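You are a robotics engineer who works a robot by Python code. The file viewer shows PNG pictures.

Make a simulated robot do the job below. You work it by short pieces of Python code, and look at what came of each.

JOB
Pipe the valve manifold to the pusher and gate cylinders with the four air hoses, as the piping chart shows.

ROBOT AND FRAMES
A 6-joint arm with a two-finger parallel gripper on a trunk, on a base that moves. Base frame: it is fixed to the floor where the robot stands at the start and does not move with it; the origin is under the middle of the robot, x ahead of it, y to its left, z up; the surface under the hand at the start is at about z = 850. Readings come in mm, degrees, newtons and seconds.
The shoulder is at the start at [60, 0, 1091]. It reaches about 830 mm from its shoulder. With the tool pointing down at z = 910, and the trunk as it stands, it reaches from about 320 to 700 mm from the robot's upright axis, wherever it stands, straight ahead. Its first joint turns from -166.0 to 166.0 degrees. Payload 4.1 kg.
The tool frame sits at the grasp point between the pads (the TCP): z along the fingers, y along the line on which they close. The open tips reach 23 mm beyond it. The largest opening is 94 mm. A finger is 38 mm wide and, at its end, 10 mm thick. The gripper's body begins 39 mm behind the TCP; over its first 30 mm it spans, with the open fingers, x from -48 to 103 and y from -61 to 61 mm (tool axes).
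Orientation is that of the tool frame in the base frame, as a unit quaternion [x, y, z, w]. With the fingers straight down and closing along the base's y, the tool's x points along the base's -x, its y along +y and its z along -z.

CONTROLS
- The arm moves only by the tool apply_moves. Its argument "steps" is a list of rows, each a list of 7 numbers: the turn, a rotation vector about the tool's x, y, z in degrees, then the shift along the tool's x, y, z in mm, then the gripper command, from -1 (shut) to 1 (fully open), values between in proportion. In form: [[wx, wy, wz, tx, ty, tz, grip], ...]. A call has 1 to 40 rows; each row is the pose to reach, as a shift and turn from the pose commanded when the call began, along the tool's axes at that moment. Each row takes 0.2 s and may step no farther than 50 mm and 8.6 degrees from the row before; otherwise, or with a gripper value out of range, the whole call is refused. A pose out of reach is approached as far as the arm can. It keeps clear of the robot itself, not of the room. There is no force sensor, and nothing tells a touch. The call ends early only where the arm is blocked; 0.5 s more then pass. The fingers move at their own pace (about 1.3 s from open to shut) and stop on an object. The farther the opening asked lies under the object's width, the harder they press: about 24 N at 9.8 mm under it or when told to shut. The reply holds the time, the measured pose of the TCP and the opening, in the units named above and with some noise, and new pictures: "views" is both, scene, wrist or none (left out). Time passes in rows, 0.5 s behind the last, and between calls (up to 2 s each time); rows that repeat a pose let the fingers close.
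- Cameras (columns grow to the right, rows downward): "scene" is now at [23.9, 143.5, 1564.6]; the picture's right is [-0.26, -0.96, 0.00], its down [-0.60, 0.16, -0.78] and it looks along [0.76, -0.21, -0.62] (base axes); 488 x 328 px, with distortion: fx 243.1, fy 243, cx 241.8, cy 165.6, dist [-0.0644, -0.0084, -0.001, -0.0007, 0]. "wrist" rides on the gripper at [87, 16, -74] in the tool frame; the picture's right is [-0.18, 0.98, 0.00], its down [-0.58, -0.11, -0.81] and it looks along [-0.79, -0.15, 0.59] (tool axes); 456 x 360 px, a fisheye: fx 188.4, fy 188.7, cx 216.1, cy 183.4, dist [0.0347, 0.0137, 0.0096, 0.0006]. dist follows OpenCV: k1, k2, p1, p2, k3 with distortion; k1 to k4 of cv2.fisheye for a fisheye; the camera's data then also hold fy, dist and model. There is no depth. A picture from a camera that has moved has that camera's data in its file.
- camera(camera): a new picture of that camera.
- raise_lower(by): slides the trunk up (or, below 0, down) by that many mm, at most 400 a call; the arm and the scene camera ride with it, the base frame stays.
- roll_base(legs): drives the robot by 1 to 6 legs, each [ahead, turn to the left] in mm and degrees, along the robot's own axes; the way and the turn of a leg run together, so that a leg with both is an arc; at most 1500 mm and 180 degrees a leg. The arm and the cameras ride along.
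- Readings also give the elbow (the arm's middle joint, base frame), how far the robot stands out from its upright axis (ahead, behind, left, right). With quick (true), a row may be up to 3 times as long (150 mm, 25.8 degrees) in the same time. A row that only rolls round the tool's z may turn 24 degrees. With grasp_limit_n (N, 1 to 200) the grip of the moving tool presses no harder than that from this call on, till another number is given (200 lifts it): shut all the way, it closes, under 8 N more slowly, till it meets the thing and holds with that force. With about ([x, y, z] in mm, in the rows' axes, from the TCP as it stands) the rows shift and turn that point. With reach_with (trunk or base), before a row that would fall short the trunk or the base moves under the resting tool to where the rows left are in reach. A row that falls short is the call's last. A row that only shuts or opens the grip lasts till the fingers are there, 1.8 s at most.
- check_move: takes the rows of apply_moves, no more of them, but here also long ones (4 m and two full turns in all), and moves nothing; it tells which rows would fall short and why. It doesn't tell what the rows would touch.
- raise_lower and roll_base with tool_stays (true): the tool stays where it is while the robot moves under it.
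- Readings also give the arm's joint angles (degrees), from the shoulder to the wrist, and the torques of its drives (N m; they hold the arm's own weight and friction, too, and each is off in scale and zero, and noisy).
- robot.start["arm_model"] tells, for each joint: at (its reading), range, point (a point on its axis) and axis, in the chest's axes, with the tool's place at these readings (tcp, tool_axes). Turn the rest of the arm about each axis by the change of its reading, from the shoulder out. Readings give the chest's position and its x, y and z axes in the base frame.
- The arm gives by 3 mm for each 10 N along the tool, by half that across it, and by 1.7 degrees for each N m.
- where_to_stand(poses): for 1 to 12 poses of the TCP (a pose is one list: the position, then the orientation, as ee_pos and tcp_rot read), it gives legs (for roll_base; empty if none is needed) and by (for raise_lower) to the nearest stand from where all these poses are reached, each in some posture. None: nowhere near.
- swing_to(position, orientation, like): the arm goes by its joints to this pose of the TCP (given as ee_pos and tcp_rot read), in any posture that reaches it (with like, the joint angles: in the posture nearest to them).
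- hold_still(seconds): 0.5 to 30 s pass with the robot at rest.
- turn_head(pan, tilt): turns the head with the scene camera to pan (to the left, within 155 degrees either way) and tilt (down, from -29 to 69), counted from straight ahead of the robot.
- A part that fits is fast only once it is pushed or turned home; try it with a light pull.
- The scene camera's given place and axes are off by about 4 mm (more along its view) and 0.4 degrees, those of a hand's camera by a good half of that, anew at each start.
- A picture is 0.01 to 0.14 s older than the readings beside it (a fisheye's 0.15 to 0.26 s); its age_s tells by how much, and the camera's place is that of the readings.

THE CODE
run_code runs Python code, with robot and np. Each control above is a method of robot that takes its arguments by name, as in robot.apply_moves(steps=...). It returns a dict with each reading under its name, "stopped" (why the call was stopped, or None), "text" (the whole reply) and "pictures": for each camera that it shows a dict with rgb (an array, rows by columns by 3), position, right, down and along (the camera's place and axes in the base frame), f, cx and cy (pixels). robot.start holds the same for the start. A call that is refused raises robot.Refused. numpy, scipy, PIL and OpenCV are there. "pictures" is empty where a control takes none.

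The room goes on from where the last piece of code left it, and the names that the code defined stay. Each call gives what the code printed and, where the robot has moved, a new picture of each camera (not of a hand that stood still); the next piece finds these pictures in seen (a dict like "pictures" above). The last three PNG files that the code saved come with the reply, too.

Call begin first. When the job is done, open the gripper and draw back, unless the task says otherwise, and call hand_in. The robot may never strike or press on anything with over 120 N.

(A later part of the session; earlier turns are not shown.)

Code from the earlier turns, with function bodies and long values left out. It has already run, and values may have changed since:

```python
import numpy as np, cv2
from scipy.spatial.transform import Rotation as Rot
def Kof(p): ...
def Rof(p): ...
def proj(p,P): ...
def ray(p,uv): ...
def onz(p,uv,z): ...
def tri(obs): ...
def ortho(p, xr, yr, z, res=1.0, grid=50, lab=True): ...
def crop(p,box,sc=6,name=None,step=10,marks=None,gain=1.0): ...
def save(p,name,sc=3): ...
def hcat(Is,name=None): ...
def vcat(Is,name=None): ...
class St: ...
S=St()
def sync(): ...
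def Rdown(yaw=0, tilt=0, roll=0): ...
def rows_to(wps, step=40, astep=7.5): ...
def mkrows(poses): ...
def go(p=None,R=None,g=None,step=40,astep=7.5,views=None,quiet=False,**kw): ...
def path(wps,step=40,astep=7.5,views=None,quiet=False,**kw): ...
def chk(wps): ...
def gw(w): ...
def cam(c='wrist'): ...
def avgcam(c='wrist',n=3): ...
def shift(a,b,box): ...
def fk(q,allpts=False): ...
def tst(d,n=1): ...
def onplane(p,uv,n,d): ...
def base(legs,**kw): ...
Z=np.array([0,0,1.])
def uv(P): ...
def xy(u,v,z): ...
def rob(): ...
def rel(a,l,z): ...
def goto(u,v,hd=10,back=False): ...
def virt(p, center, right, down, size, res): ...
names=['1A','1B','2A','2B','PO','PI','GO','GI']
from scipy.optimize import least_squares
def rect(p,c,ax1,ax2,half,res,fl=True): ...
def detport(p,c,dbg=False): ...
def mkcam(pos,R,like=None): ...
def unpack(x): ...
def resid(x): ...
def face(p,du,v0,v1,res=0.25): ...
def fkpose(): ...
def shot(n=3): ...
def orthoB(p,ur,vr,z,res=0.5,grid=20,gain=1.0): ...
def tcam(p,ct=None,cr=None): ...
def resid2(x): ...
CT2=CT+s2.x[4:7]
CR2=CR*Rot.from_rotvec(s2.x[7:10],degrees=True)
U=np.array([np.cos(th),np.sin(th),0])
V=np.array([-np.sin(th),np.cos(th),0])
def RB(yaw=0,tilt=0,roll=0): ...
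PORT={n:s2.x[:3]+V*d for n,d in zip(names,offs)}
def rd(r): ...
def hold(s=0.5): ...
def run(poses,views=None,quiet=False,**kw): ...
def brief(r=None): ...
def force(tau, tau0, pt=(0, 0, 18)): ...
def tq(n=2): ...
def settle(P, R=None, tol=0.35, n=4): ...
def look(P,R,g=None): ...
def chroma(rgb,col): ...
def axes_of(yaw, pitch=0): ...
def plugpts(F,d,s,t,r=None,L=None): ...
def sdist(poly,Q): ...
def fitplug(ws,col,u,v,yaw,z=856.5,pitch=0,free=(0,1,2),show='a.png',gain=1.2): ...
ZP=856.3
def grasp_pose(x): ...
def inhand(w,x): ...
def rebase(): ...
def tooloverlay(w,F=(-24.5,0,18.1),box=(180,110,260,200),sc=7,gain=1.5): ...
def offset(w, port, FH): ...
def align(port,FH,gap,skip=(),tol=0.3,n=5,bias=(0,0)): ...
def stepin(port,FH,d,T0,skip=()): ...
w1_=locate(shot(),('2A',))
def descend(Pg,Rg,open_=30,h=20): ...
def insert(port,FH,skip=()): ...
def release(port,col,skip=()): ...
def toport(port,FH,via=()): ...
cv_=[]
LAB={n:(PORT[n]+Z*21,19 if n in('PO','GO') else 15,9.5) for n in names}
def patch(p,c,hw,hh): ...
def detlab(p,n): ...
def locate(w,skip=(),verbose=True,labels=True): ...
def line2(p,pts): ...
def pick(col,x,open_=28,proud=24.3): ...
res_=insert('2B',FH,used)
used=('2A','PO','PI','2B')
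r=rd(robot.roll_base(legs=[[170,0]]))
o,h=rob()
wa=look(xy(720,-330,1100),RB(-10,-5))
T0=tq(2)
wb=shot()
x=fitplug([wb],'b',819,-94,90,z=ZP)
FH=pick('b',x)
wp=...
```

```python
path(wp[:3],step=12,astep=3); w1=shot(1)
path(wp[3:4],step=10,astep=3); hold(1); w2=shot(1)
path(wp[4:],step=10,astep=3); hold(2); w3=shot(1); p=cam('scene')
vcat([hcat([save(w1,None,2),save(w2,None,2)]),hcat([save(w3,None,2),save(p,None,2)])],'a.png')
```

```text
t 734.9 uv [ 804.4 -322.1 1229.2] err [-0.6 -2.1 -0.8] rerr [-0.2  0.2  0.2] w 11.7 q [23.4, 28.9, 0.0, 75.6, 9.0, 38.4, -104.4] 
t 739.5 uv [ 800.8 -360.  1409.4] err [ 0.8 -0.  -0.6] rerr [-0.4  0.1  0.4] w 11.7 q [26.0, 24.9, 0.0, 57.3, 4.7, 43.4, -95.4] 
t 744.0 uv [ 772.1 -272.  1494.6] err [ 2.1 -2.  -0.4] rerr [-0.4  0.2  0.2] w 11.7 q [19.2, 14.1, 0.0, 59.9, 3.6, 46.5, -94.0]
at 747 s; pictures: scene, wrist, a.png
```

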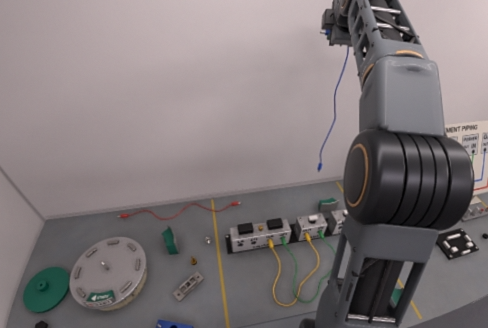

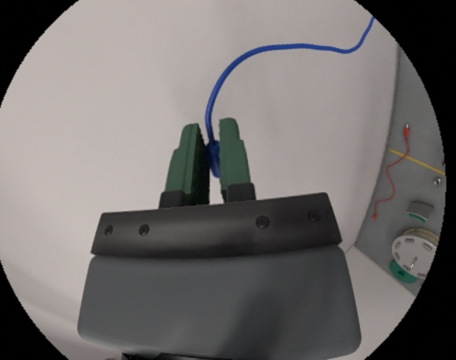

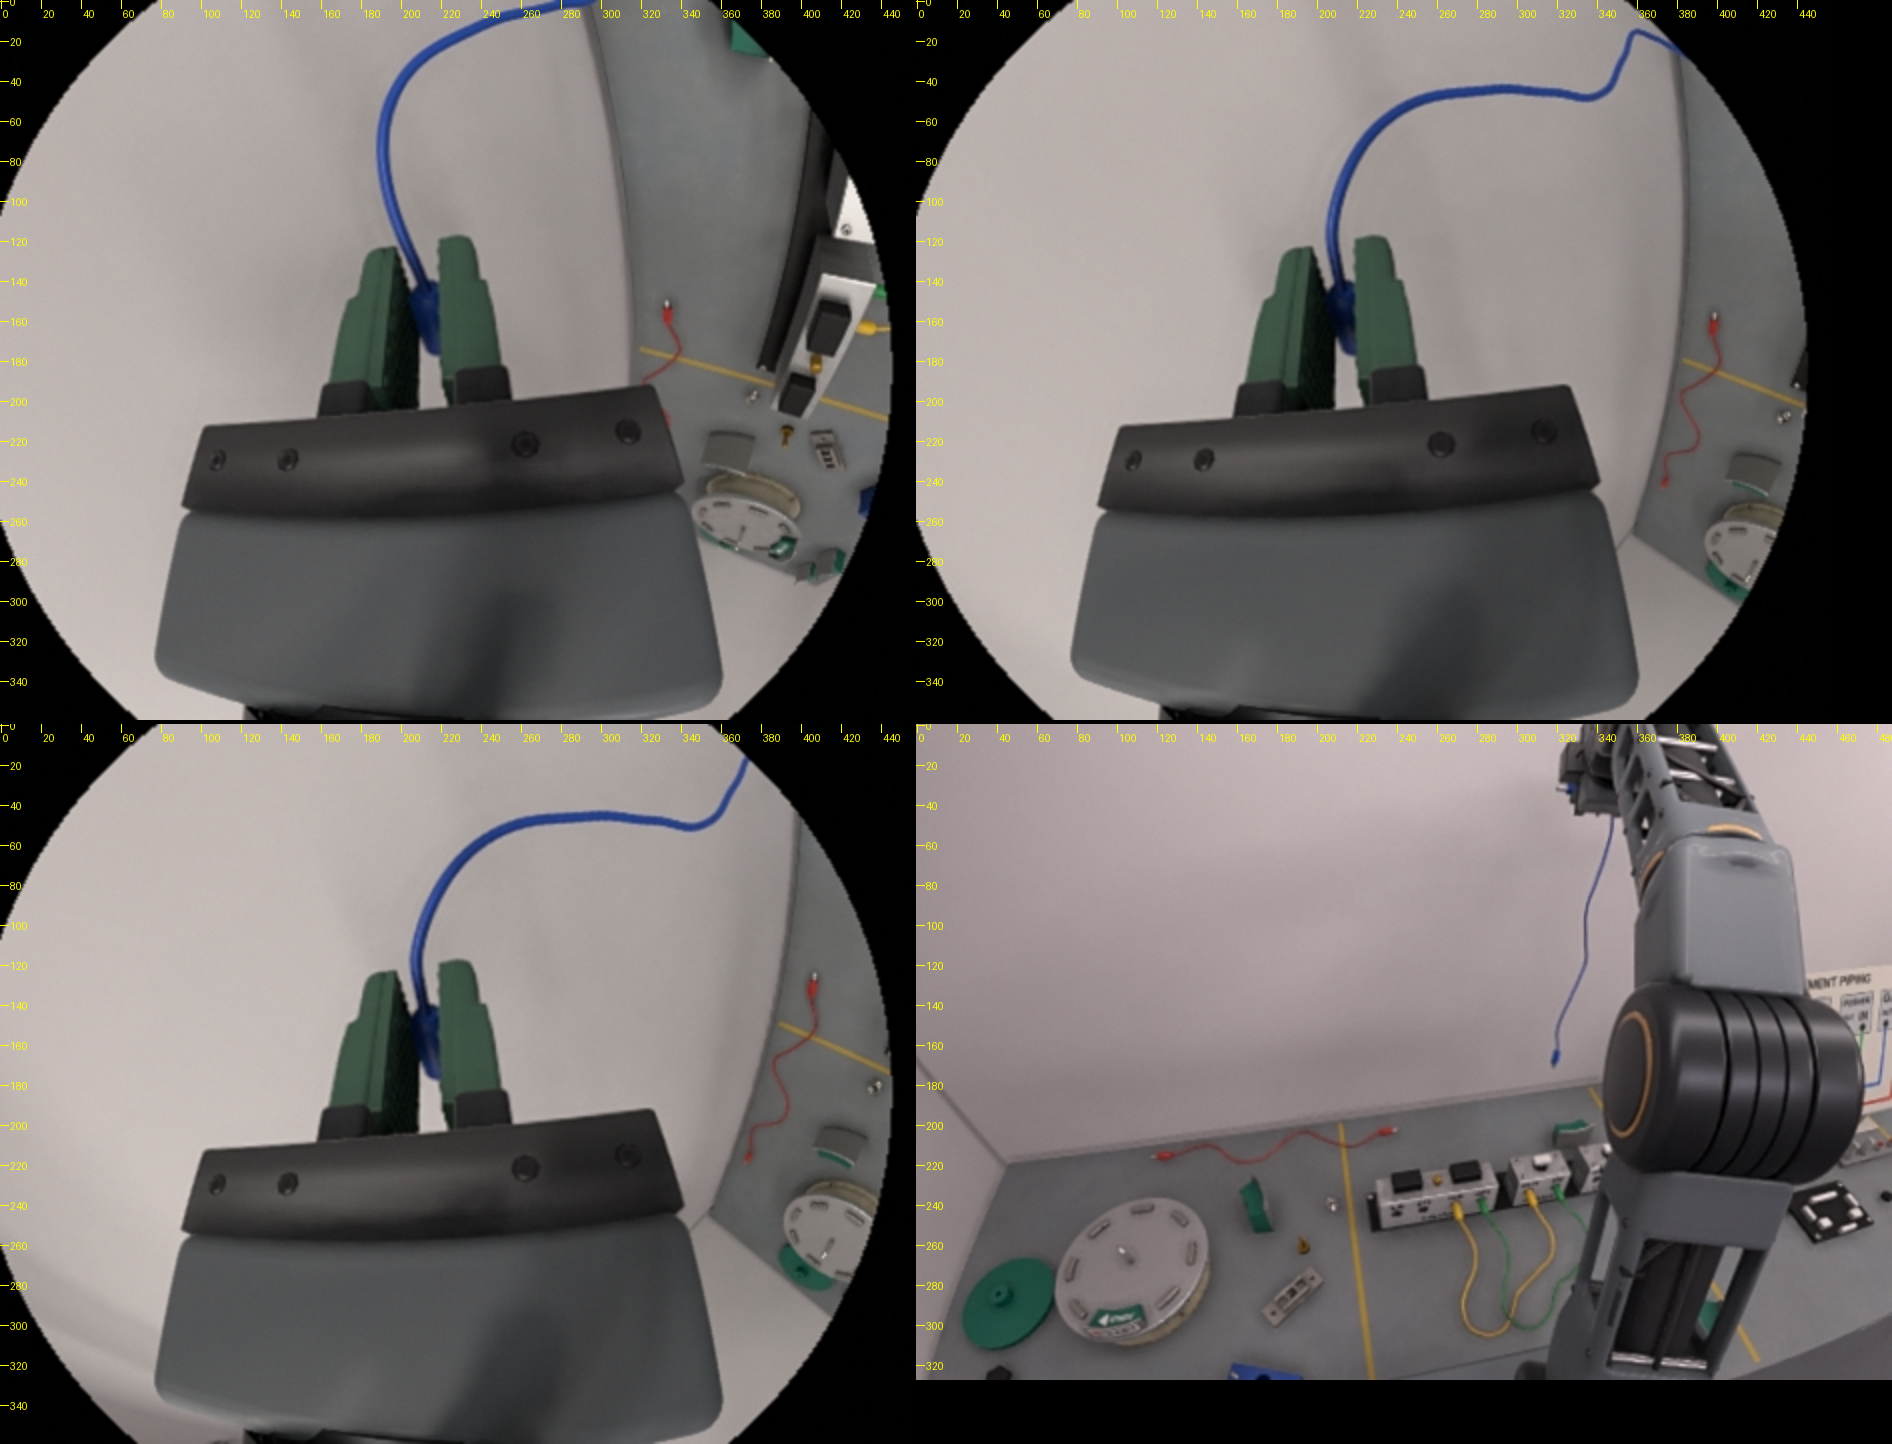

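```python
r=rd(robot.roll_base(legs=[[-170,0]])); o,h=rob(); print(uv(o),h,r['stopped']); hold(); rebase()
wp=[(xy(500,-200,1485),RB(60,0,40)),(xy(470,-80,1430),RB(10,-15,5)),(xy(470,0,1415),RB(-75,0,-15))]; chk(wp)
path(wp,step=10,astep=3); hold(4); p=cam('scene'); w=shot(1)
hcat([save(p,None,2),save(w,None,2)],'a.png')
```

```text
[ -7.58788247 -88.52730675   0.        ] 9.6 None
every row is in reach
t 763.9 uv [ 470.1   -1.3 1418.4] err [ 0.1 -1.3  3.4] rerr [-0.  -0.1 -0.2] w 11.7 q [-11.6, 5.0, 0.0, 70.5, 0.8, 89.5, 86.2]
at 768 s; pictures: scene, wrist, a.png
```

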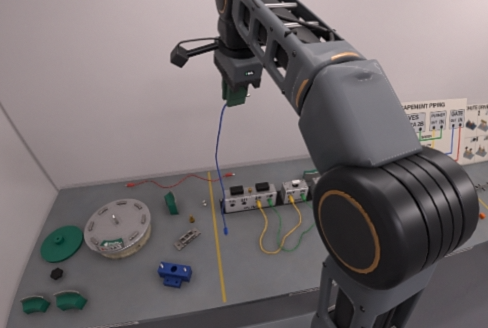

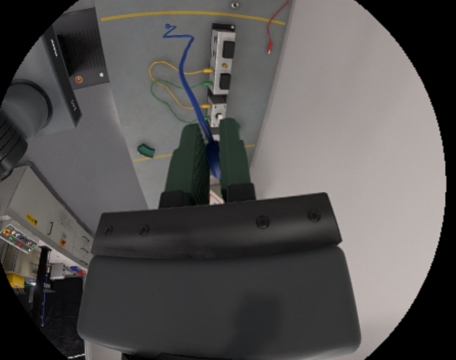

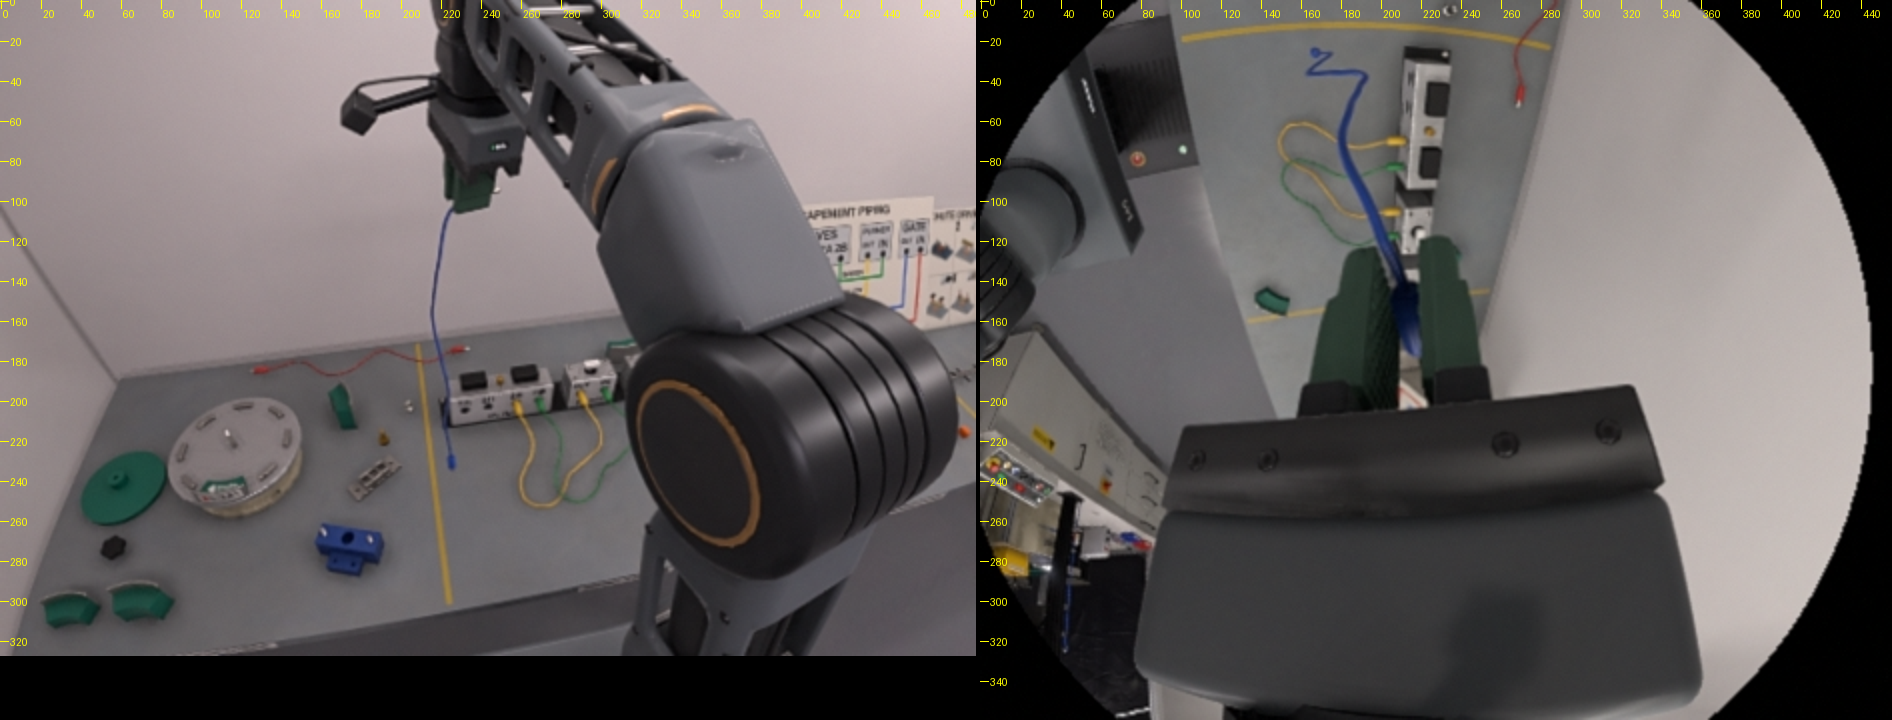

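```python
path([(xy(470,-25,1365),RB(-85,0,-5)),(xy(470,-95,1320),RB(-90)),(xy(470,-250,1210),RB(-90)),(xy(470,-365,1080),RB(-90))],step=12,astep=3); rebase()
toport('GO',FH,[(xy(490,-360,1000),RB(-45)),(xy(515,-360,950),RB(-5))])
w=locate(shot(),used+('GO',)); print(offset(w,'GO',FH)); crop(w,(60,60,400,215),5,'b.png',20,proj(w,[PORT[n] for n in names]),1.4); tooloverlay(w,FH,gain=2.2).save('c.png')
```

```text
t 777.7 uv [ 469.7 -365.8 1083.5] err [-0.3 -0.8  3.5] rerr [-0.1 -0.2  0. ] w 11.7 q [33.4, 31.9, 0.0, 90.1, -0.1, 57.8, 56.4] 
  marks ['LPO'] corr [-0.03 -0.21 -0.4 ] sd [0.61 0.74 0.43] chi 0.03
(array([-20.78048389,   0.5949186 ,  -0.23597858]), array([ 0.0394234 , -0.10507946]))
at 785 s; pictures: scene, wrist, b.png, c.png
```

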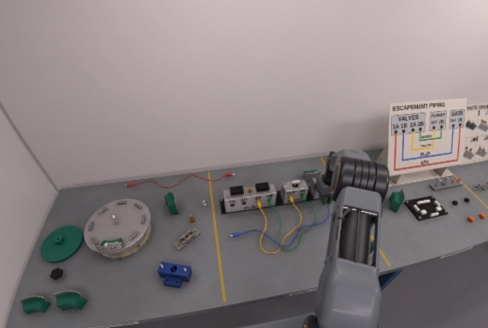

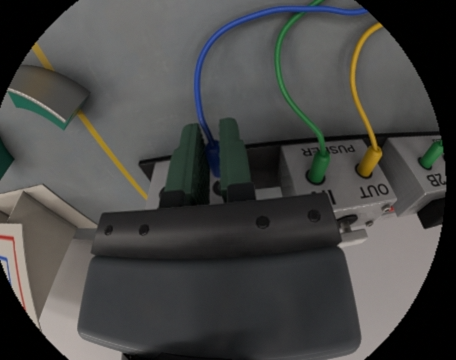

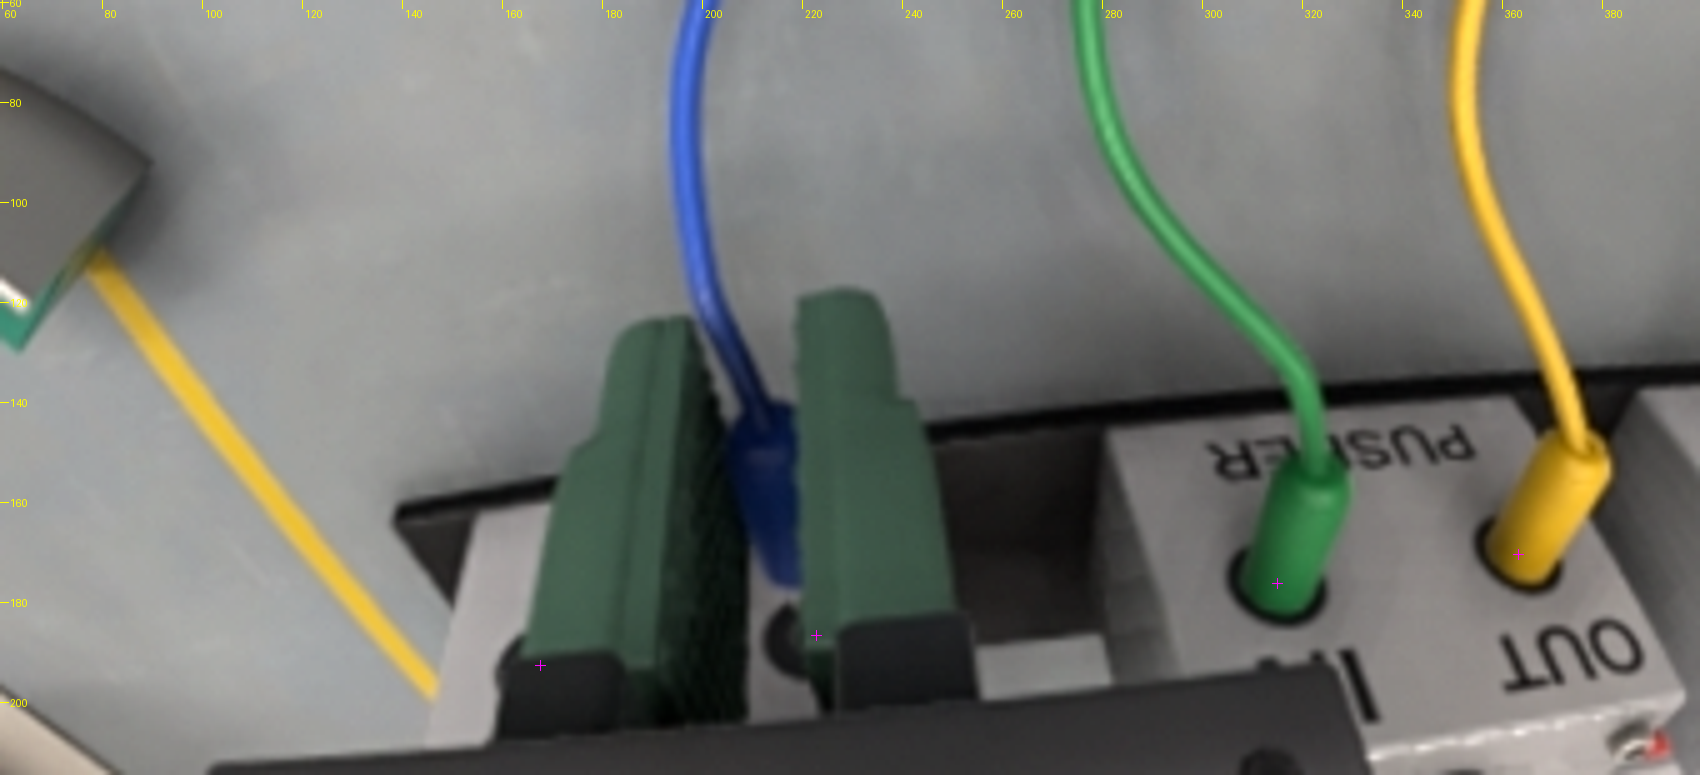

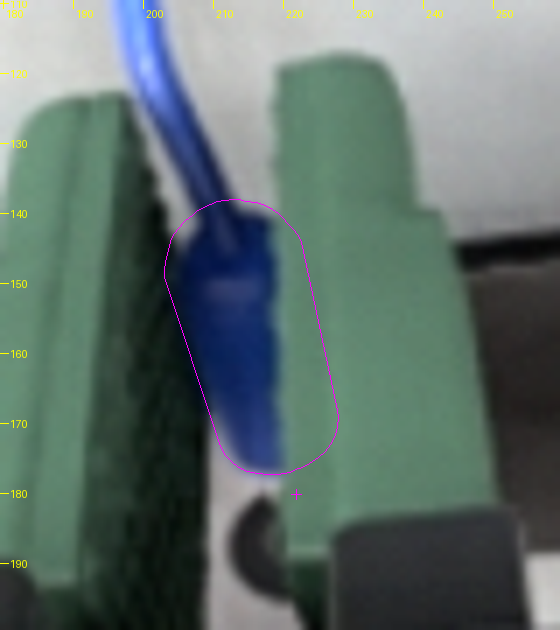

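```python
def edge_meas(w,P,N,half=3.0):
    # P: points on the face, N: unit normals toward the bright side; returns shift along N and validity
    t=np.arange(-half,half+1e-6,0.2); Q=P[:,None,:]+N[:,None,:]*t[None,:,None]
    q=proj(w,Q.reshape(-1,3)).astype(np.float32).reshape(len(P),len(t),2)
    im=cv2.remap(w['rgb'].astype(np.float32),q[...,0],q[...,1],cv2.INTER_LINEAR); g=im.mean(2)
    sh=np.zeros(len(P)); ok=np.zeros(len(P),bool); sc=np.linalg.norm(q[:,-1]-q[:,0],axis=1)/(2*half)
    for i in range(len(P)):
        if q[i].min()<3 or q[i,:,1].max()>215 or np.hypot(*(q[i,-1]-[216,183]))>222 or sc[i]<0.62: continue
        gi=g[i]; hi=gi[-4:].mean(); k=np.argmax(np.gradient(cv2.GaussianBlur(gi[None],(0,0),1.5)[0])); j0=max(k-9,0); lo=gi[j0:max(k-4,j0+1)].min()
        if hi<55 or lo>0.5*hi or abs(t[k])>half-1.3: continue
        c=im[i,j0:]; 
        if (c[:,1]-c[:,0]).max()>7 or (c[:,2]-c[:,1]).max()>14 or (c[:,0]-c[:,2]).max()>16: continue
        m=(hi+lo)/2; js=[j for j in range(j0,len(t)-1) if gi[j]<=m<gi[j+1]]
        if len(js)!=1: continue
        j=js[0]; sh[i]=t[j]+0.2*(m-gi[j])/(gi[j+1]-gi[j]); ok[i]=True
    return sh,ok,sc
an=np.radians(np.arange(0,360,12)); NN=np.outer(np.cos(an),V)+np.outer(np.sin(an),Z)
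EP=[PORT[n]+NN*9.0 for n in names]; EN=[NN]*8; EG=sum([[n]*len(an) for n in names],[])
vs=np.r_[np.arange(22,-168,-5),np.arange(-213,-298,-5),np.arange(-343,-428,-5)]
EP.append(PORT['1A']+np.outer(vs,V)-Z*41); EN.append(np.tile(Z,(len(vs),1))); EG+=['bot']*len(vs)
for k,(v,sg) in enumerate([(26.5,-1),(-171.5,1),(-208.5,-1),(-301.5,1),(-338.5,-1),(-431.5,1)]):
    zs=np.arange(-38,-20,3.); EP.append(PORT['1A']+V*v+np.outer(zs,Z)); EN.append(np.tile(V*sg,(len(zs),1))); EG+=['s%d'%k]*len(zs)
EP=np.vstack(EP); EN=np.vstack(EN); EG=np.array(EG)
for it in range(2):
    M=[edge_meas(c,EP,EN) for c in cv_[:13]]
    for gname in names+['bot']+['s%d'%k for k in range(6)]:
        a=np.concatenate([m[0][m[1]&(EG==gname)] for m in M])
        if len(a)>3:
            if it: print(gname,len(a),np.median(a).round(2),a.std().round(2))
            EP[EG==gname]+=EN[EG==gname]*np.median(a)
_locate=locate
def locate(w,skip=(),verbose=True,labels=True,discs=True):
    ob=[]
    if labels:
        for n in LAB:
            d=detlab(w,n)
            if d: ob.append(('L'+n,LAB[n][0],d[0],0.12))
    Pq=np.array([o[1] for o in ob]).reshape(-1,3); Q=np.array([o[2] for o in ob]).reshape(-1,2)
    e=np.zeros(6)
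    def camof(e):
        R=Rot.from_rotvec(e[3:],degrees=True)*w['tR']; return mkcam(w['tcp']+e[:3]+R.apply(CT2),R*CR2,w),R
    for it in range(3):
        c,R=camof(e); sh,ok,sc=edge_meas(c,EP,EN)
        A=proj(c,EP[ok]+EN[ok]*sh[ok,None]); Tg=proj(c,EP[ok]+EN[ok]*sh[ok,None]+np.cross(U,EN[ok]))-A; Nn=np.c_[Tg[:,1],-Tg[:,0]]; Nn/=np.linalg.norm(Nn,axis=1,keepdims=True)
        def res(e):
            c,R=camof(e); r1=((proj(c,Pq)-Q)/0.12).ravel() if len(ob) else np.zeros(0)
            return np.r_[r1,((proj(c,EP[ok])-A)*Nn).sum(1)/0.25,e[:3]/1.2,e[3:]/0.08]
        so=least_squares(res,e,loss='cauchy' if it else 'soft_l1',f_scale=1.5); e=so.x
    sd=np.sqrt(np.diag(np.linalg.inv(so.jac.T@so.jac))); c0,R=camof(e)
    c=dict(w); c.update(c0); c.update(tcp=w['tcp']+e[:3],tR=R,corr=e)
    if verbose or sd[:3].max()>0.4: print('  marks',[o[0] for o in ob],{str(k):int((EG[ok]==k).sum()) for k in np.unique(EG[ok])},'corr',uv(e[:3]).round(2),'sd',sd[:3].round(2),'chi',np.median(np.abs(so.fun[:-6])).round(2))
    return c
def unloc(w):
    c=dict(w); P=w['tcp']-w['corr'][:3]; R=Rot.from_rotvec(w['corr'][3:],degrees=True).inv()*w['tR']; c.update(mkcam(P+R.apply(CT2),R*CR2,w)); c.update(tcp=P,tR=R); return c
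a=locate(unloc(w1_),labels=False); print(uv(a['tcp']-w1_['tcp']).round(2))
ww=shot(); w=locate(ww); print(offset(w,'GO',FH)); w=locate(ww,labels=False); print(offset(w,'GO',FH))
```

```text
1A 162 0.0 0.11
1B 192 -0.0 0.1
2A 184 0.0 0.1
2B 179 -0.0 0.2
PO 210 -0.0 0.14
PI 154 0.0 0.15
GO 144 0.01 0.13
GI 128 -0.0 0.12
bot 319 0.01 0.15
s0 29 0.01 0.13
s1 44 0.0 0.41
s2 40 0.05 0.3
s3 23 -0.05 0.39
s4 29 0.0 0.21
s5 24 0.01 0.15
  marks [] {'1A': 30, '1B': 30, 'GI': 6, 'GO': 12, 'PI': 18, 'PO': 24, 'bot': 50, 's0': 5, 's1': 6, 's2': 2} corr [-0.21  0.62 -1.02] sd [0.07 0.08 0.07] chi 0.27
[-0.01 -0.19  0.09]
  marks ['LPO'] {'2B': 2, 'GI': 7, 'GO': 8, 'PI': 5, 'PO': 5, 'bot': 31, 's2': 3, 's3': 6, 's5': 6} corr [-0.14 -0.15 -0.26] sd [0.11 0.09 0.11] chi 0.3
(array([-20.88870916,   0.66311976,  -0.09993873]), array([ 0.04971744, -0.1054172 ]))
  marks [] {'2B': 1, 'GI': 8, 'GO': 8, 'PI': 5, 'PO': 5, 'bot': 31, 's2': 3, 's3': 6, 's5': 6} corr [-0.17 -0.13 -0.23] sd [0.12 0.1  0.12] chi 0.34
(array([-20.92032766,   0.6756241 ,  -0.06970057]), array([ 0.05218257, -0.1046772 ]))
at 785 s; pictures: none, as the robot has not moved
```

```python
res_=insert('GO',FH,used)
if res_ is True: release('GO','b',used)
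```

```text
off [-20.87   0.65  -0.12] ang [ 0.04 -0.1 ]
  off [-16.72   0.67  -0.52] ang [ 0.04 -0.08]
  off [-16.82  -0.38   0.9 ] ang [ 0.03 -0.11]
  off [-16.86  -0.36   0.83] ang [ 0.02 -0.12]
  off [-16.83  -0.4   -0.36] ang [ 0.06 -0.1 ]
  off [-15.8   -0.54  -0.58] ang [ 0.03 -0.05] F [ 0.1 -0.  -0.1] w 11.7
  off [-14.8   -0.69   0.42] ang [ 0.01 -0.11] F [ 0.  -0.1  0.1] w 11.7
  off [-13.14  -0.12   0.28] ang [ 0.03 -0.07] F [ 0.   0.  -0.1] w 11.7
  off [-12.12  -0.28   0.15] ang [ 0.03 -0.06] F [-0.1 -0.1 -0.1] w 11.7
  off [-11.33  -0.34  -0.18] ang [-0.1  -0.16] F [-1.  -1.5 -0.7] w 11.7
  off [-10.36  -0.39  -0.19] ang [ 0.   -0.16] F [-1.9 -0.6 -0.7] w 11.7
  off [-9.45 -0.44 -0.2 ] ang [ 0.08 -0.15] F [-3.4  0.5 -0. ] w 11.7
  off [-6.96 -0.48 -0.29] ang [ 0.13 -0.07] F [-3.3  1.2  2.1] w 11.7
  off [-6.52 -0.46 -0.24] ang [ 0.1  -0.27] F [-4.3  0.9  0.5] w 11.7
  off [-5.92 -0.43 -0.23] ang [-0.02 -0.41] F [-6.2 -0.7  0.4] w 11.7
  off [-5.36 -0.41 -0.14] ang [-0.02 -0.58] F [-7.9 -1.  -1.4] w 11.7
  off [-4.47 -0.44 -0.16] ang [ 0.02 -0.64] F [-10.7  -0.1   0.5] w 11.7
  off [-2.35 -0.49 -0.14] ang [ 0.14 -0.64] F [-7.9  1.1 -2.2] w 11.7
  off [-0.68 -0.53 -0.24] ang [ 0.18 -0.57] F [-8.4  1.9  0.1] w 11.7
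  off [-0.32 -0.46 -0.19] ang [ 0.02 -0.54] F [-9.   0.1  0.3] w 11.7
  off [-0.28 -0.5  -0.19] ang [ 0.03 -0.62] F [-12.    0.    0.6] w 11.7
  off [-0.33 -0.46 -0.15] ang [-0.  -0.8] F [-14.7   0.5   0.8] w 11.7
end of push [-0.33 -0.46 -0.15] [-14.7   0.5   0.8]
  off [-0.31 -0.47 -0.17] ang [-0.01 -0.73] F [-11.4  -0.5  -1.9] w 11.7
  off [-0.29 -0.48 -0.22] ang [ 0.04 -0.48] F [-7.5  0.9  0. ] w 11.7
  off [-0.33 -0.44 -0.19] ang [ 0.04 -0.32] F [-3.5  0.6 -0.6] w 11.7
  off [-0.35 -0.43 -0.19] ang [ 0.03 -0.16] F [-0.8  0.2 -0.6] w 11.7
  off [-0.36 -0.44 -0.22] ang [-0.01  0.02] F [ 2.1 -0.5 -0.3] w 11.7
  off [-0.34 -0.43 -0.24] ang [-0.04  0.14] F [ 4.6 -1.  -0.2] w 11.7
pull 4.6 moved -0.01
  off [-0.37 -0.46 -0.19] ang [ 0.05 -0.13] F [-1.9  0.6 -0.5] w 11.7
SEATED
plug u,v,yaw,z,pitch,r,L [ 606.53 -360.56   -0.05  899.47    0.      6.6    29.2 ] rms 0.121
plug front minus port [ 1.82 -0.06]
at 826 s; pictures: scene, wrist, b.png
```

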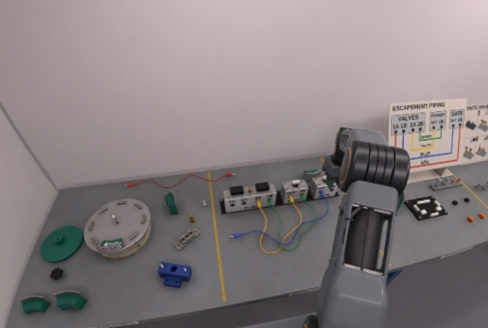

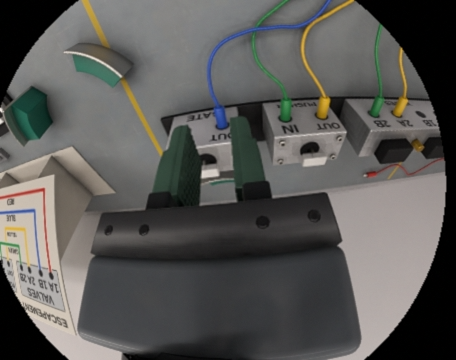

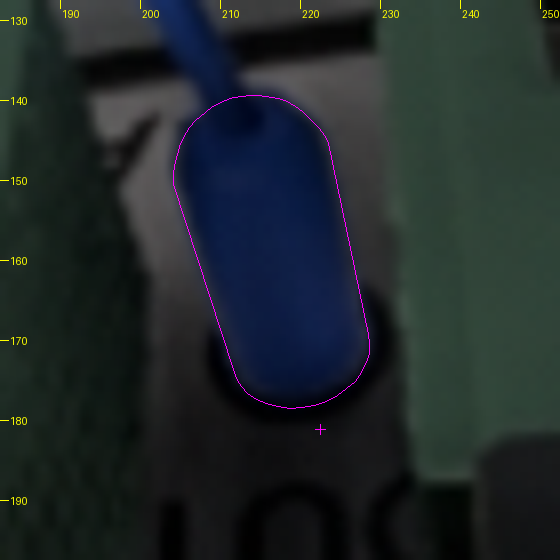

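```python
used=used+('GO',); BIAS=(-0.42,0.1)
P=uv(onz(seen['scene'],[(231,236.5),(240,234)],856)); print(P.round())
go(xy(490,-150,1040),RB(40),gw(40),quiet=True)
wa=look(xy(P[0,0]+5,P[0,1]+10,980),RB(95)); orthoB(wa,(P[0,0]-70,P[0,0]+70),(P[0,1]-90,P[0,1]+60),855,0.14,10).save('a.png')
```

```text
[[494.  17. 856.]
 [499. -17. 856.]]
at 830 s; pictures: scene, wrist, a.png
```

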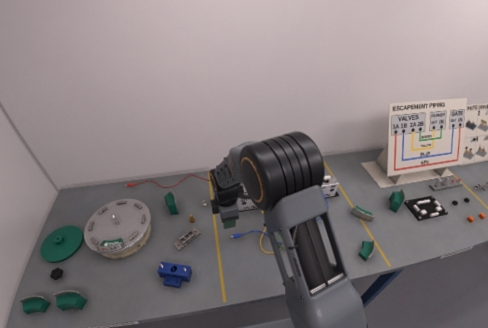

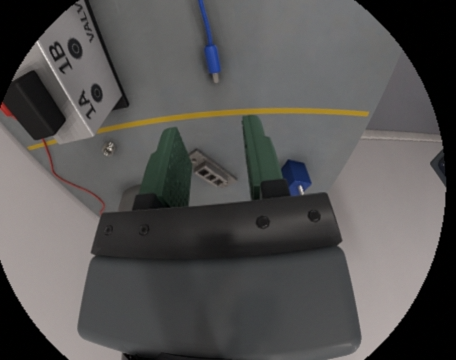

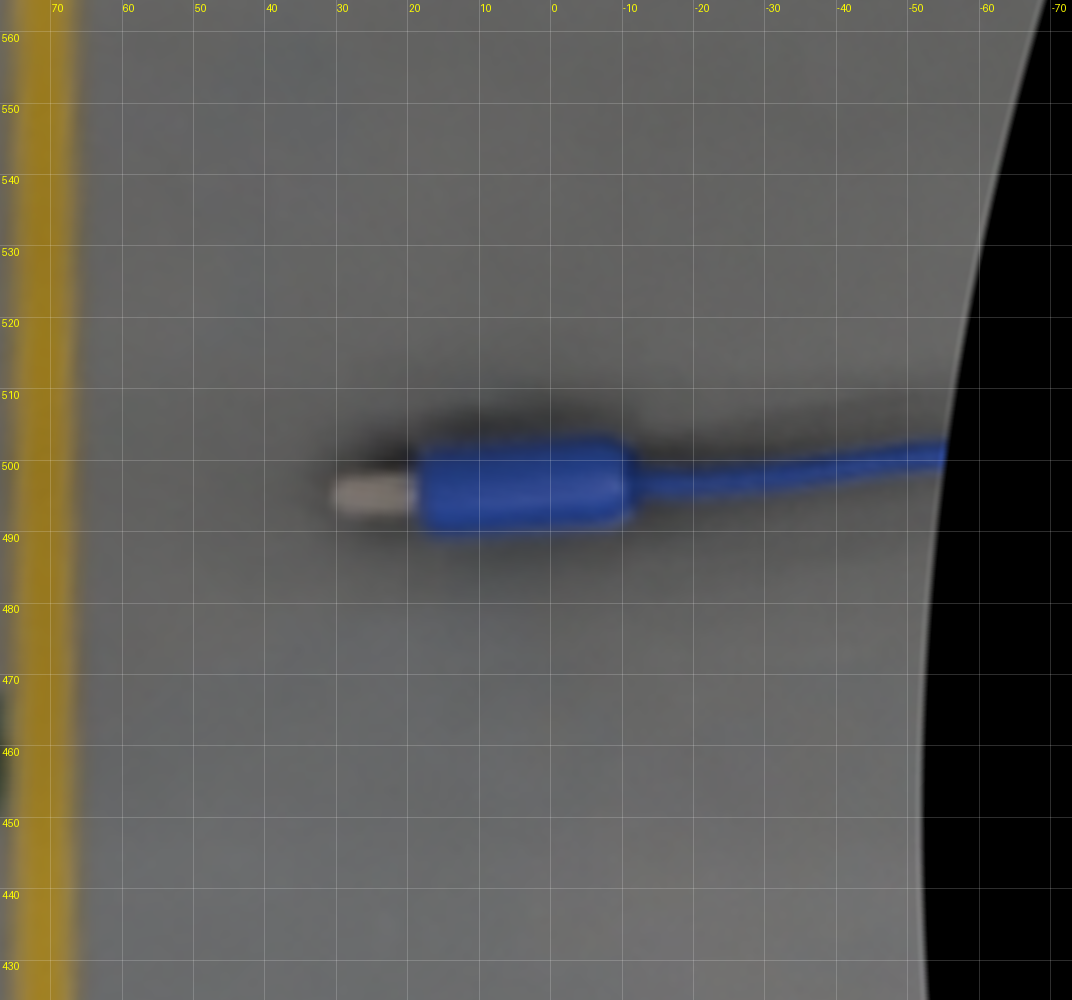

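```python
go(xy(497,-5,920),RB(93),step=12,quiet=True); hold(); wb=shot()
x=fitplug([wb],'b',495.7,16,93,z=ZP,show=None)
FH=pick('b',x); print(FH)
toport('1B',FH,[(xy(495,-15,935),RB(70)),(xy(505,-40,935),RB(15))])
w=locate(shot()); print(offset(w,'1B',FH)); crop(w,(60,60,400,215),5,'b.png',20,proj(w,[PORT[n] for n in names]),1.4); tooloverlay(w,FH,gain=2.2).save('c.png')
```

```text
plug u,v,yaw,z,pitch,r,L [495.29  15.72  93.81 856.3    0.     6.6   29.2 ] rms 0.073
plug u,v,yaw,z,pitch,r,L [495.62  15.69  92.79 856.3    0.     6.6   29.2 ] rms 0.134
bench at 850.25 [-1.2  0.1  2.1]
plug u,v,yaw,z,pitch,r,L [494.95  14.48  92.98 856.35   0.     6.6   29.2 ] rms 0.153
in hand [-23.37   1.    17.34] [-1.     0.006  0.001]
width 11.8 F [ 0.1 -0.1  0.5]
[-23.36783043   0.1         17.34313377]
  marks [] {'1A': 30, '1B': 10, '2A': 1, '2B': 8, 'GO': 1, 'PO': 3, 'bot': 34, 's0': 6, 's1': 3} corr [ 0.28  0.18 -0.09] sd [0.12 0.09 0.1 ] chi 0.29
(array([-20.33045207,   0.49105429,  -1.650051  ]), array([-0.21966291, -0.26420142]))
at 855 s; pictures: scene, wrist, a.png, b.png, c.png
```

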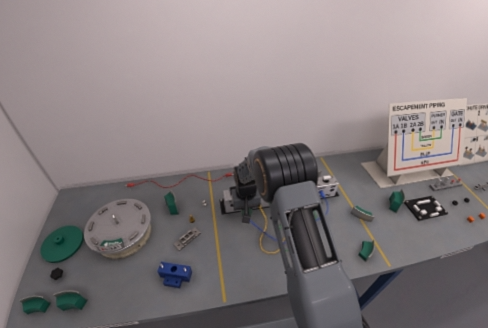

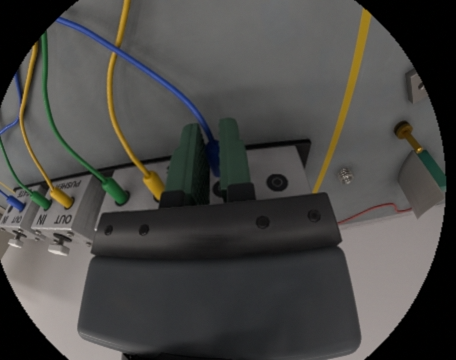

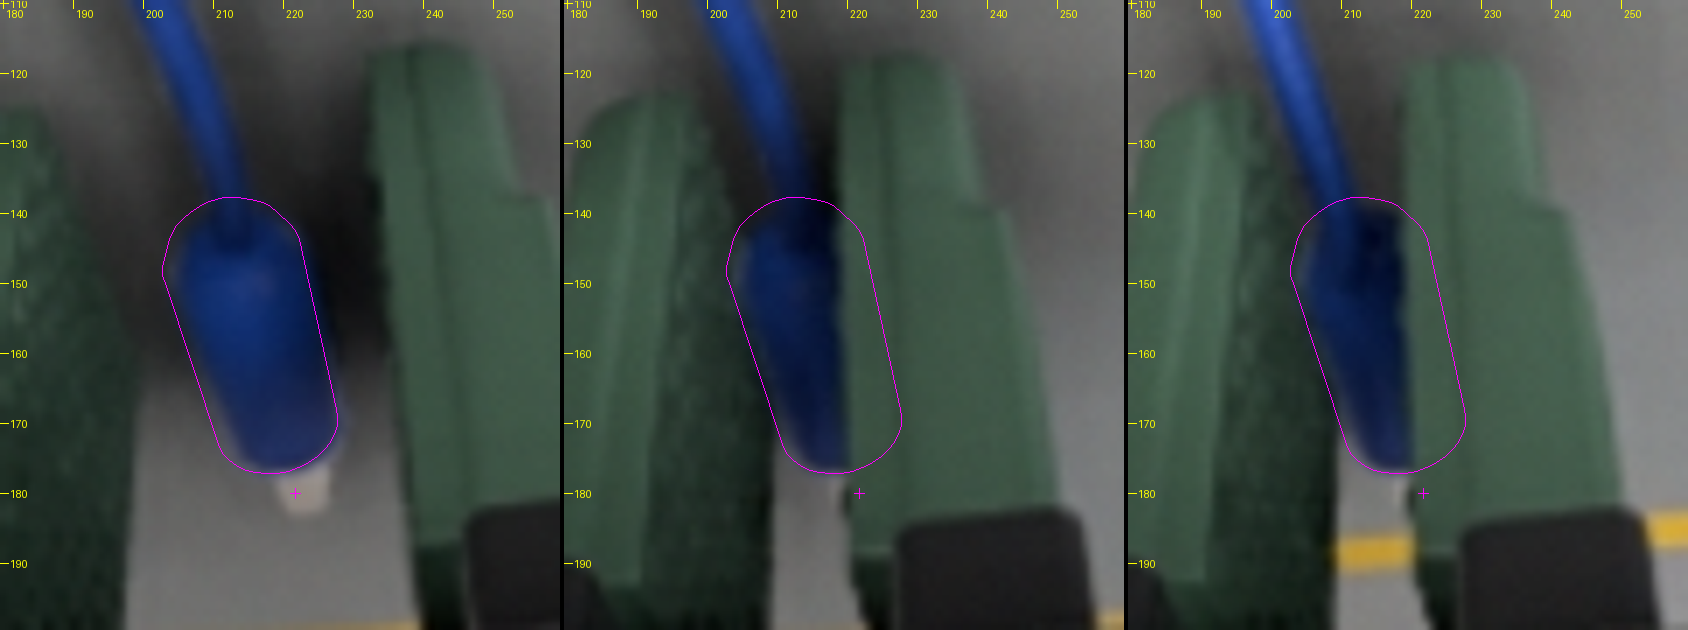

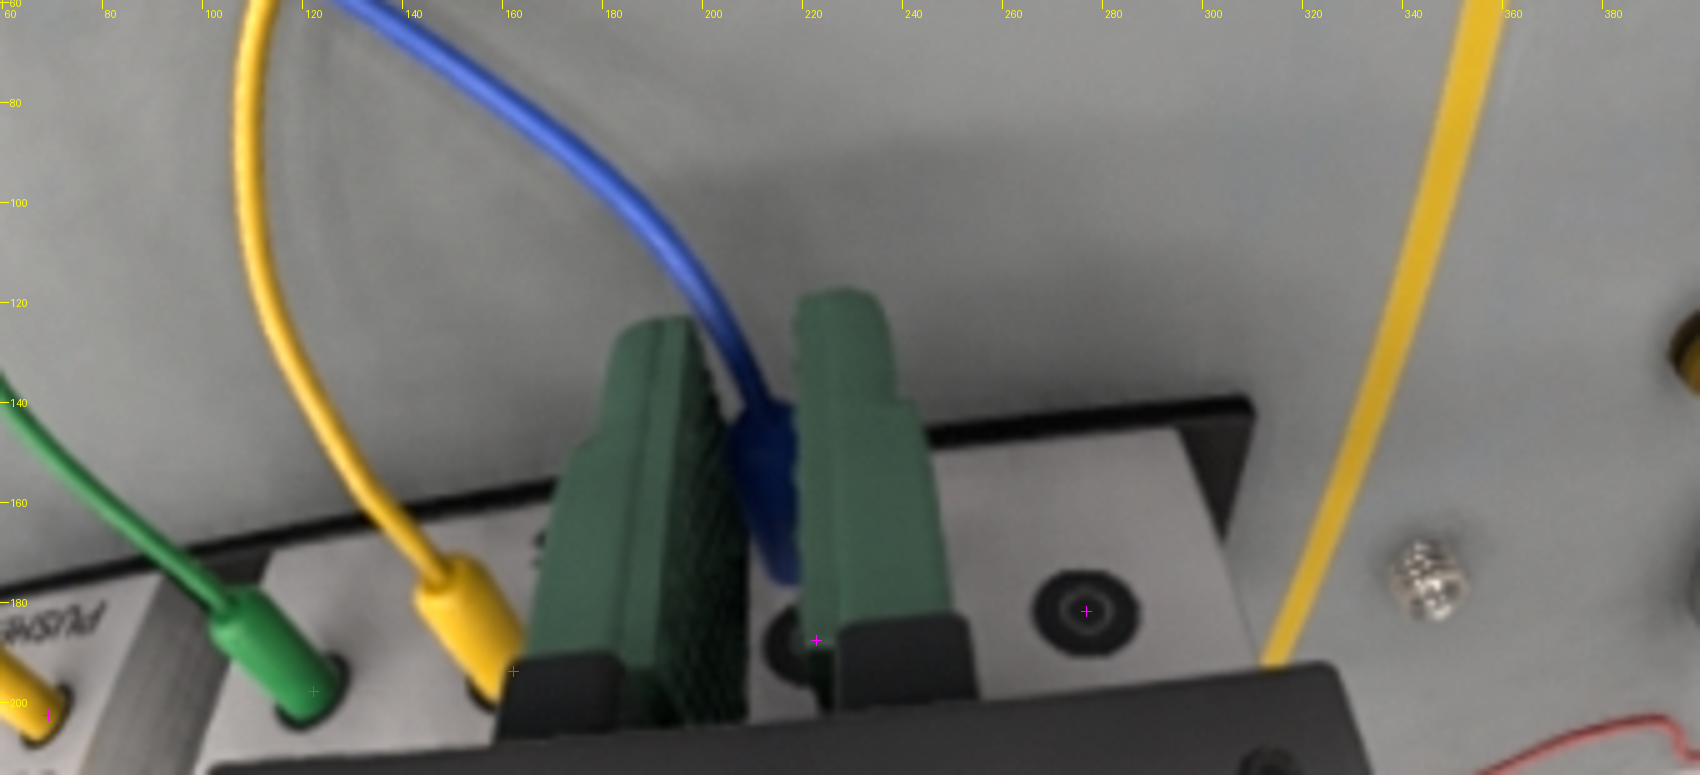

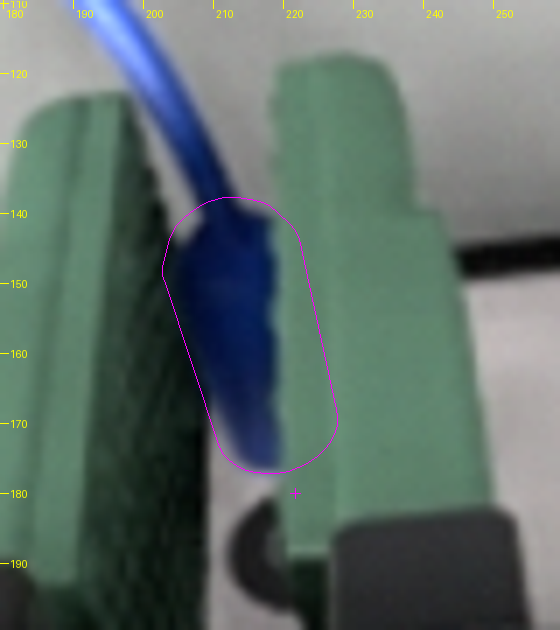

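```python
res_=insert('1B',FH,used)
if res_ is True: release('1B','b',used)
```

```text
off [-20.34   0.49  -1.62] ang [-0.21 -0.27]
  off [-16.62   0.     0.3 ] ang [-0.21 -0.19]
  off [-15.68  -0.21  -0.84] ang [-0.17 -0.2 ] F [-0.2  0.1  0.1] w 11.8
  off [-14.13  -0.77   0.52] ang [-0.2 -0.2] F [0.  0.1 0. ] w 11.8
  off [-13.45   0.26   0.4 ] ang [-0.2  -0.27] F [ 0.   0.1 -0.4] w 11.8
  off [-12.62  -0.92   0.25] ang [-0.19 -0.26] F [-0.2  0.1 -0.1] w 11.8
  off [-11.49  -0.46   0.69] ang [-0.13 -0.46] F [-1.1  0.8 -2.1] w 11.8
  off [-9.92 -0.45  0.68] ang [-0.12 -0.56] F [-3.1  1.  -2.7] w 11.8
  off [-8.62 -0.47  0.62] ang [-0.11 -0.3 ] F [-3.5  1.1 -1.1] w 11.8
  off [-7.36 -0.42  0.5 ] ang [-0.16 -0.26] F [-3.5  0.5  1.1] w 11.8
  off [-6.79 -0.46  0.54] ang [-0.12 -0.22] F [-4.9  0.8  1.3] w 11.8
  off [-6.09 -0.44  0.54] ang [-0.1  -0.37] F [-6.7  1.3  1.7] w 11.8
  off [-5.21 -0.39  0.61] ang [-0.24 -0.74] F [-8.9 -0.2  0. ] w 11.8
  off [-2.89 -0.34  0.51] ang [-0.37 -0.46] F [-8.  -1.9  1.2] w 11.8
  off [-2.14 -0.38  0.59] ang [-0.27 -0.66] F [-8.1 -1.  -0.5] w 11.8
  off [-0.74 -0.38  0.52] ang [-0.22 -0.73] F [-9.6 -0.1 -0.4] w 11.8
  off [-0.8  -0.41  0.59] ang [-0.18 -0.86] F [-11.9   0.   -1. ] w 11.8
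  off [-0.74 -0.37  0.54] ang [-0.29 -0.87] F [-16.   -1.5   2.1] w 11.8
end of push [-0.74 -0.37  0.54] [-16.   -1.5   2.1]
  off [-0.65 -0.34  0.47] ang [-0.29 -0.85] F [-12.3  -0.5  -1. ] w 11.8
  off [-0.73 -0.37  0.49] ang [-0.28 -0.45] F [-5.4 -1.2 -1.4] w 11.8
  off [-0.75 -0.41  0.48] ang [-0.16 -0.38] F [-3.1  0.3 -1.2] w 11.8
  off [-0.76 -0.44  0.47] ang [-0.07 -0.08] F [-0.9  2.3  1.6] w 11.8
  off [-0.79 -0.46  0.46] ang [-0.04 -0.  ] F [ 2.6  2.7 -0.6] w 11.8
  off [-0.79 -0.43  0.42] ang [-0.14  0.21] F [ 7.   1.6 -0.9] w 11.8
pull 7.0 moved -0.06
  off [-0.73 -0.41  0.45] ang [-0.21 -0.34] F [-2.  -0.   0.2] w 11.8
SEATED
plug u,v,yaw,z,pitch,r,L [606.18 -45.56   0.2  899.47   0.     6.6   29.2 ] rms 0.127
plug front minus port [ 1.47 -0.06]
at 890 s; pictures: scene, wrist, b.png
```

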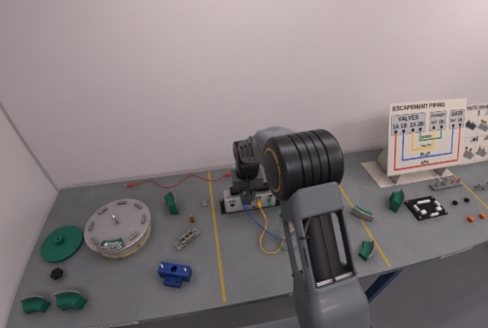

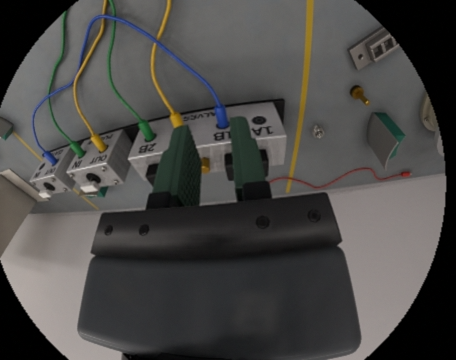

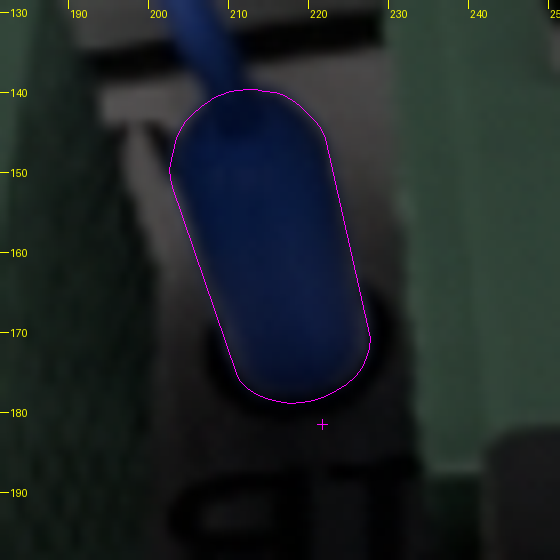

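```python
used=used+('1B',); BIAS=(-0.42,0.25)
go(xy(450,-80,1120),RB(0),gw(40),quiet=True)
r=rd(robot.roll_base(legs=[[172,0]])); o,h=rob(); print(uv(o),h,r['stopped']); hold(); rebase()
go(xy(720,-30,1090),RB(-45),quiet=True); go(xy(780,-15,1040),RB(-88),quiet=True); go(xy(817,-10,980),RB(-88),step=12,quiet=True); T0=tq(2)
go(xy(819,-10,915),step=8,quiet=True); hold(); wb=shot(); brief(); print(force(tq(1),T0).round(1))
x=fitplug([wb],'r',819,-30,-88,z=ZP)
```

```text
[163.6427852  -88.35863768   0.        ] 9.8 None
t 902.1 uv [818.  -10.1 916.7] err [-1.  -0.1  1.7] rerr [ 0.2 -0.1 -0.1] w 39.6 q [-7.8, 66.5, 0.0, 57.9, -0.1, 55.8, 95.5] 
[ 0.1 -0.  -0.2]
plug u,v,yaw,z,pitch,r,L [818.22 -29.76 -88.13 856.3    0.     6.6   29.2 ] rms 0.082
at 903 s; pictures: scene, wrist, a.png
```

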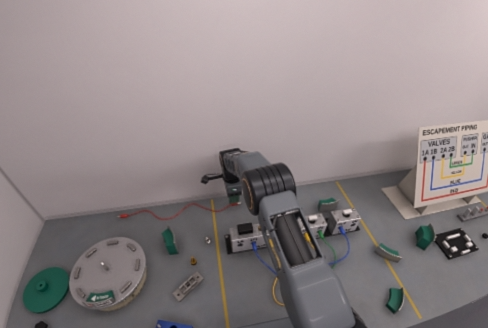

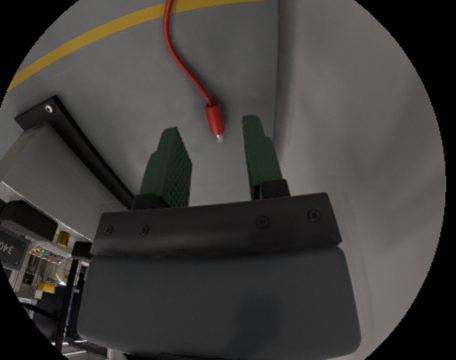

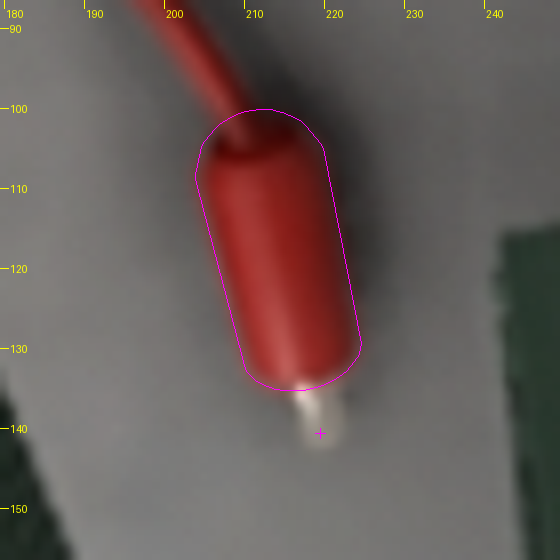

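```python
FH=pick('r',x); print(FH)
wp=[(xy(815,25,960),RB(-90)),(xy(810,100,1080),RB(-82,0,-18)),(xy(802,170,1230),RB(-74,0,-38)),(xy(795,190,1410),RB(-68,0,-55)),(xy(770,60,1492),RB(-78,0,-58))]
c_=chk(wp)
if 10.8<S.w<12.6 and 'every row' in c_['text']:
    path(wp[:3],step=12,astep=3); p1_=cam('scene')
    path(wp[3:4],step=10,astep=3); hold(1); p2_=cam('scene')
    path(wp[4:],step=10,astep=3); hold(2); p3_=cam('scene')
    hcat([crop(p,(60,0,280,280),3,None,20) for p in (p1_,p2_,p3_)],'b.png')
```

```text
plug u,v,yaw,z,pitch,r,L [818.7  -29.52 -88.65 856.3    0.     6.6   29.2 ] rms 0.105
bench at 850.42 [-0.7 -0.6  2.6]
plug u,v,yaw,z,pitch,r,L [818.66 -29.79 -87.95 856.52   0.     6.6   29.2 ] rms 0.123
in hand [-25.11  -0.75  19.37] [-1.     0.013  0.001]
width 11.5 F [-0.   0.1  0.4]
[-25.11126803   0.1         19.37373731]
every row is in reach
t 927.1 uv [ 801.5  169.1 1231.8] err [-0.5 -0.9  1.8] rerr [-0.1 -0.   0.4] w 11.5 q [-26.0, 30.1, 0.0, 73.4, -9.6, 39.2, 105.6] 
t 932.0 uv [ 793.6  189.  1412.9] err [-1.4 -1.   2.9] rerr [-0.  -0.2  0.1] w 11.5 q [-27.5, 23.9, 0.0, 58.4, -6.6, 43.0, 98.0] 
t 937.0 uv [ 768.    59.9 1492. ] err [-2.  -0.1 -0. ] rerr [-0.1  0.  -0. ] w 11.5 q [-16.7, 11.6, 0.0, 63.0, -5.1, 47.5, 95.8]
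at 940 s; pictures: scene, wrist, a.png, b.png
```

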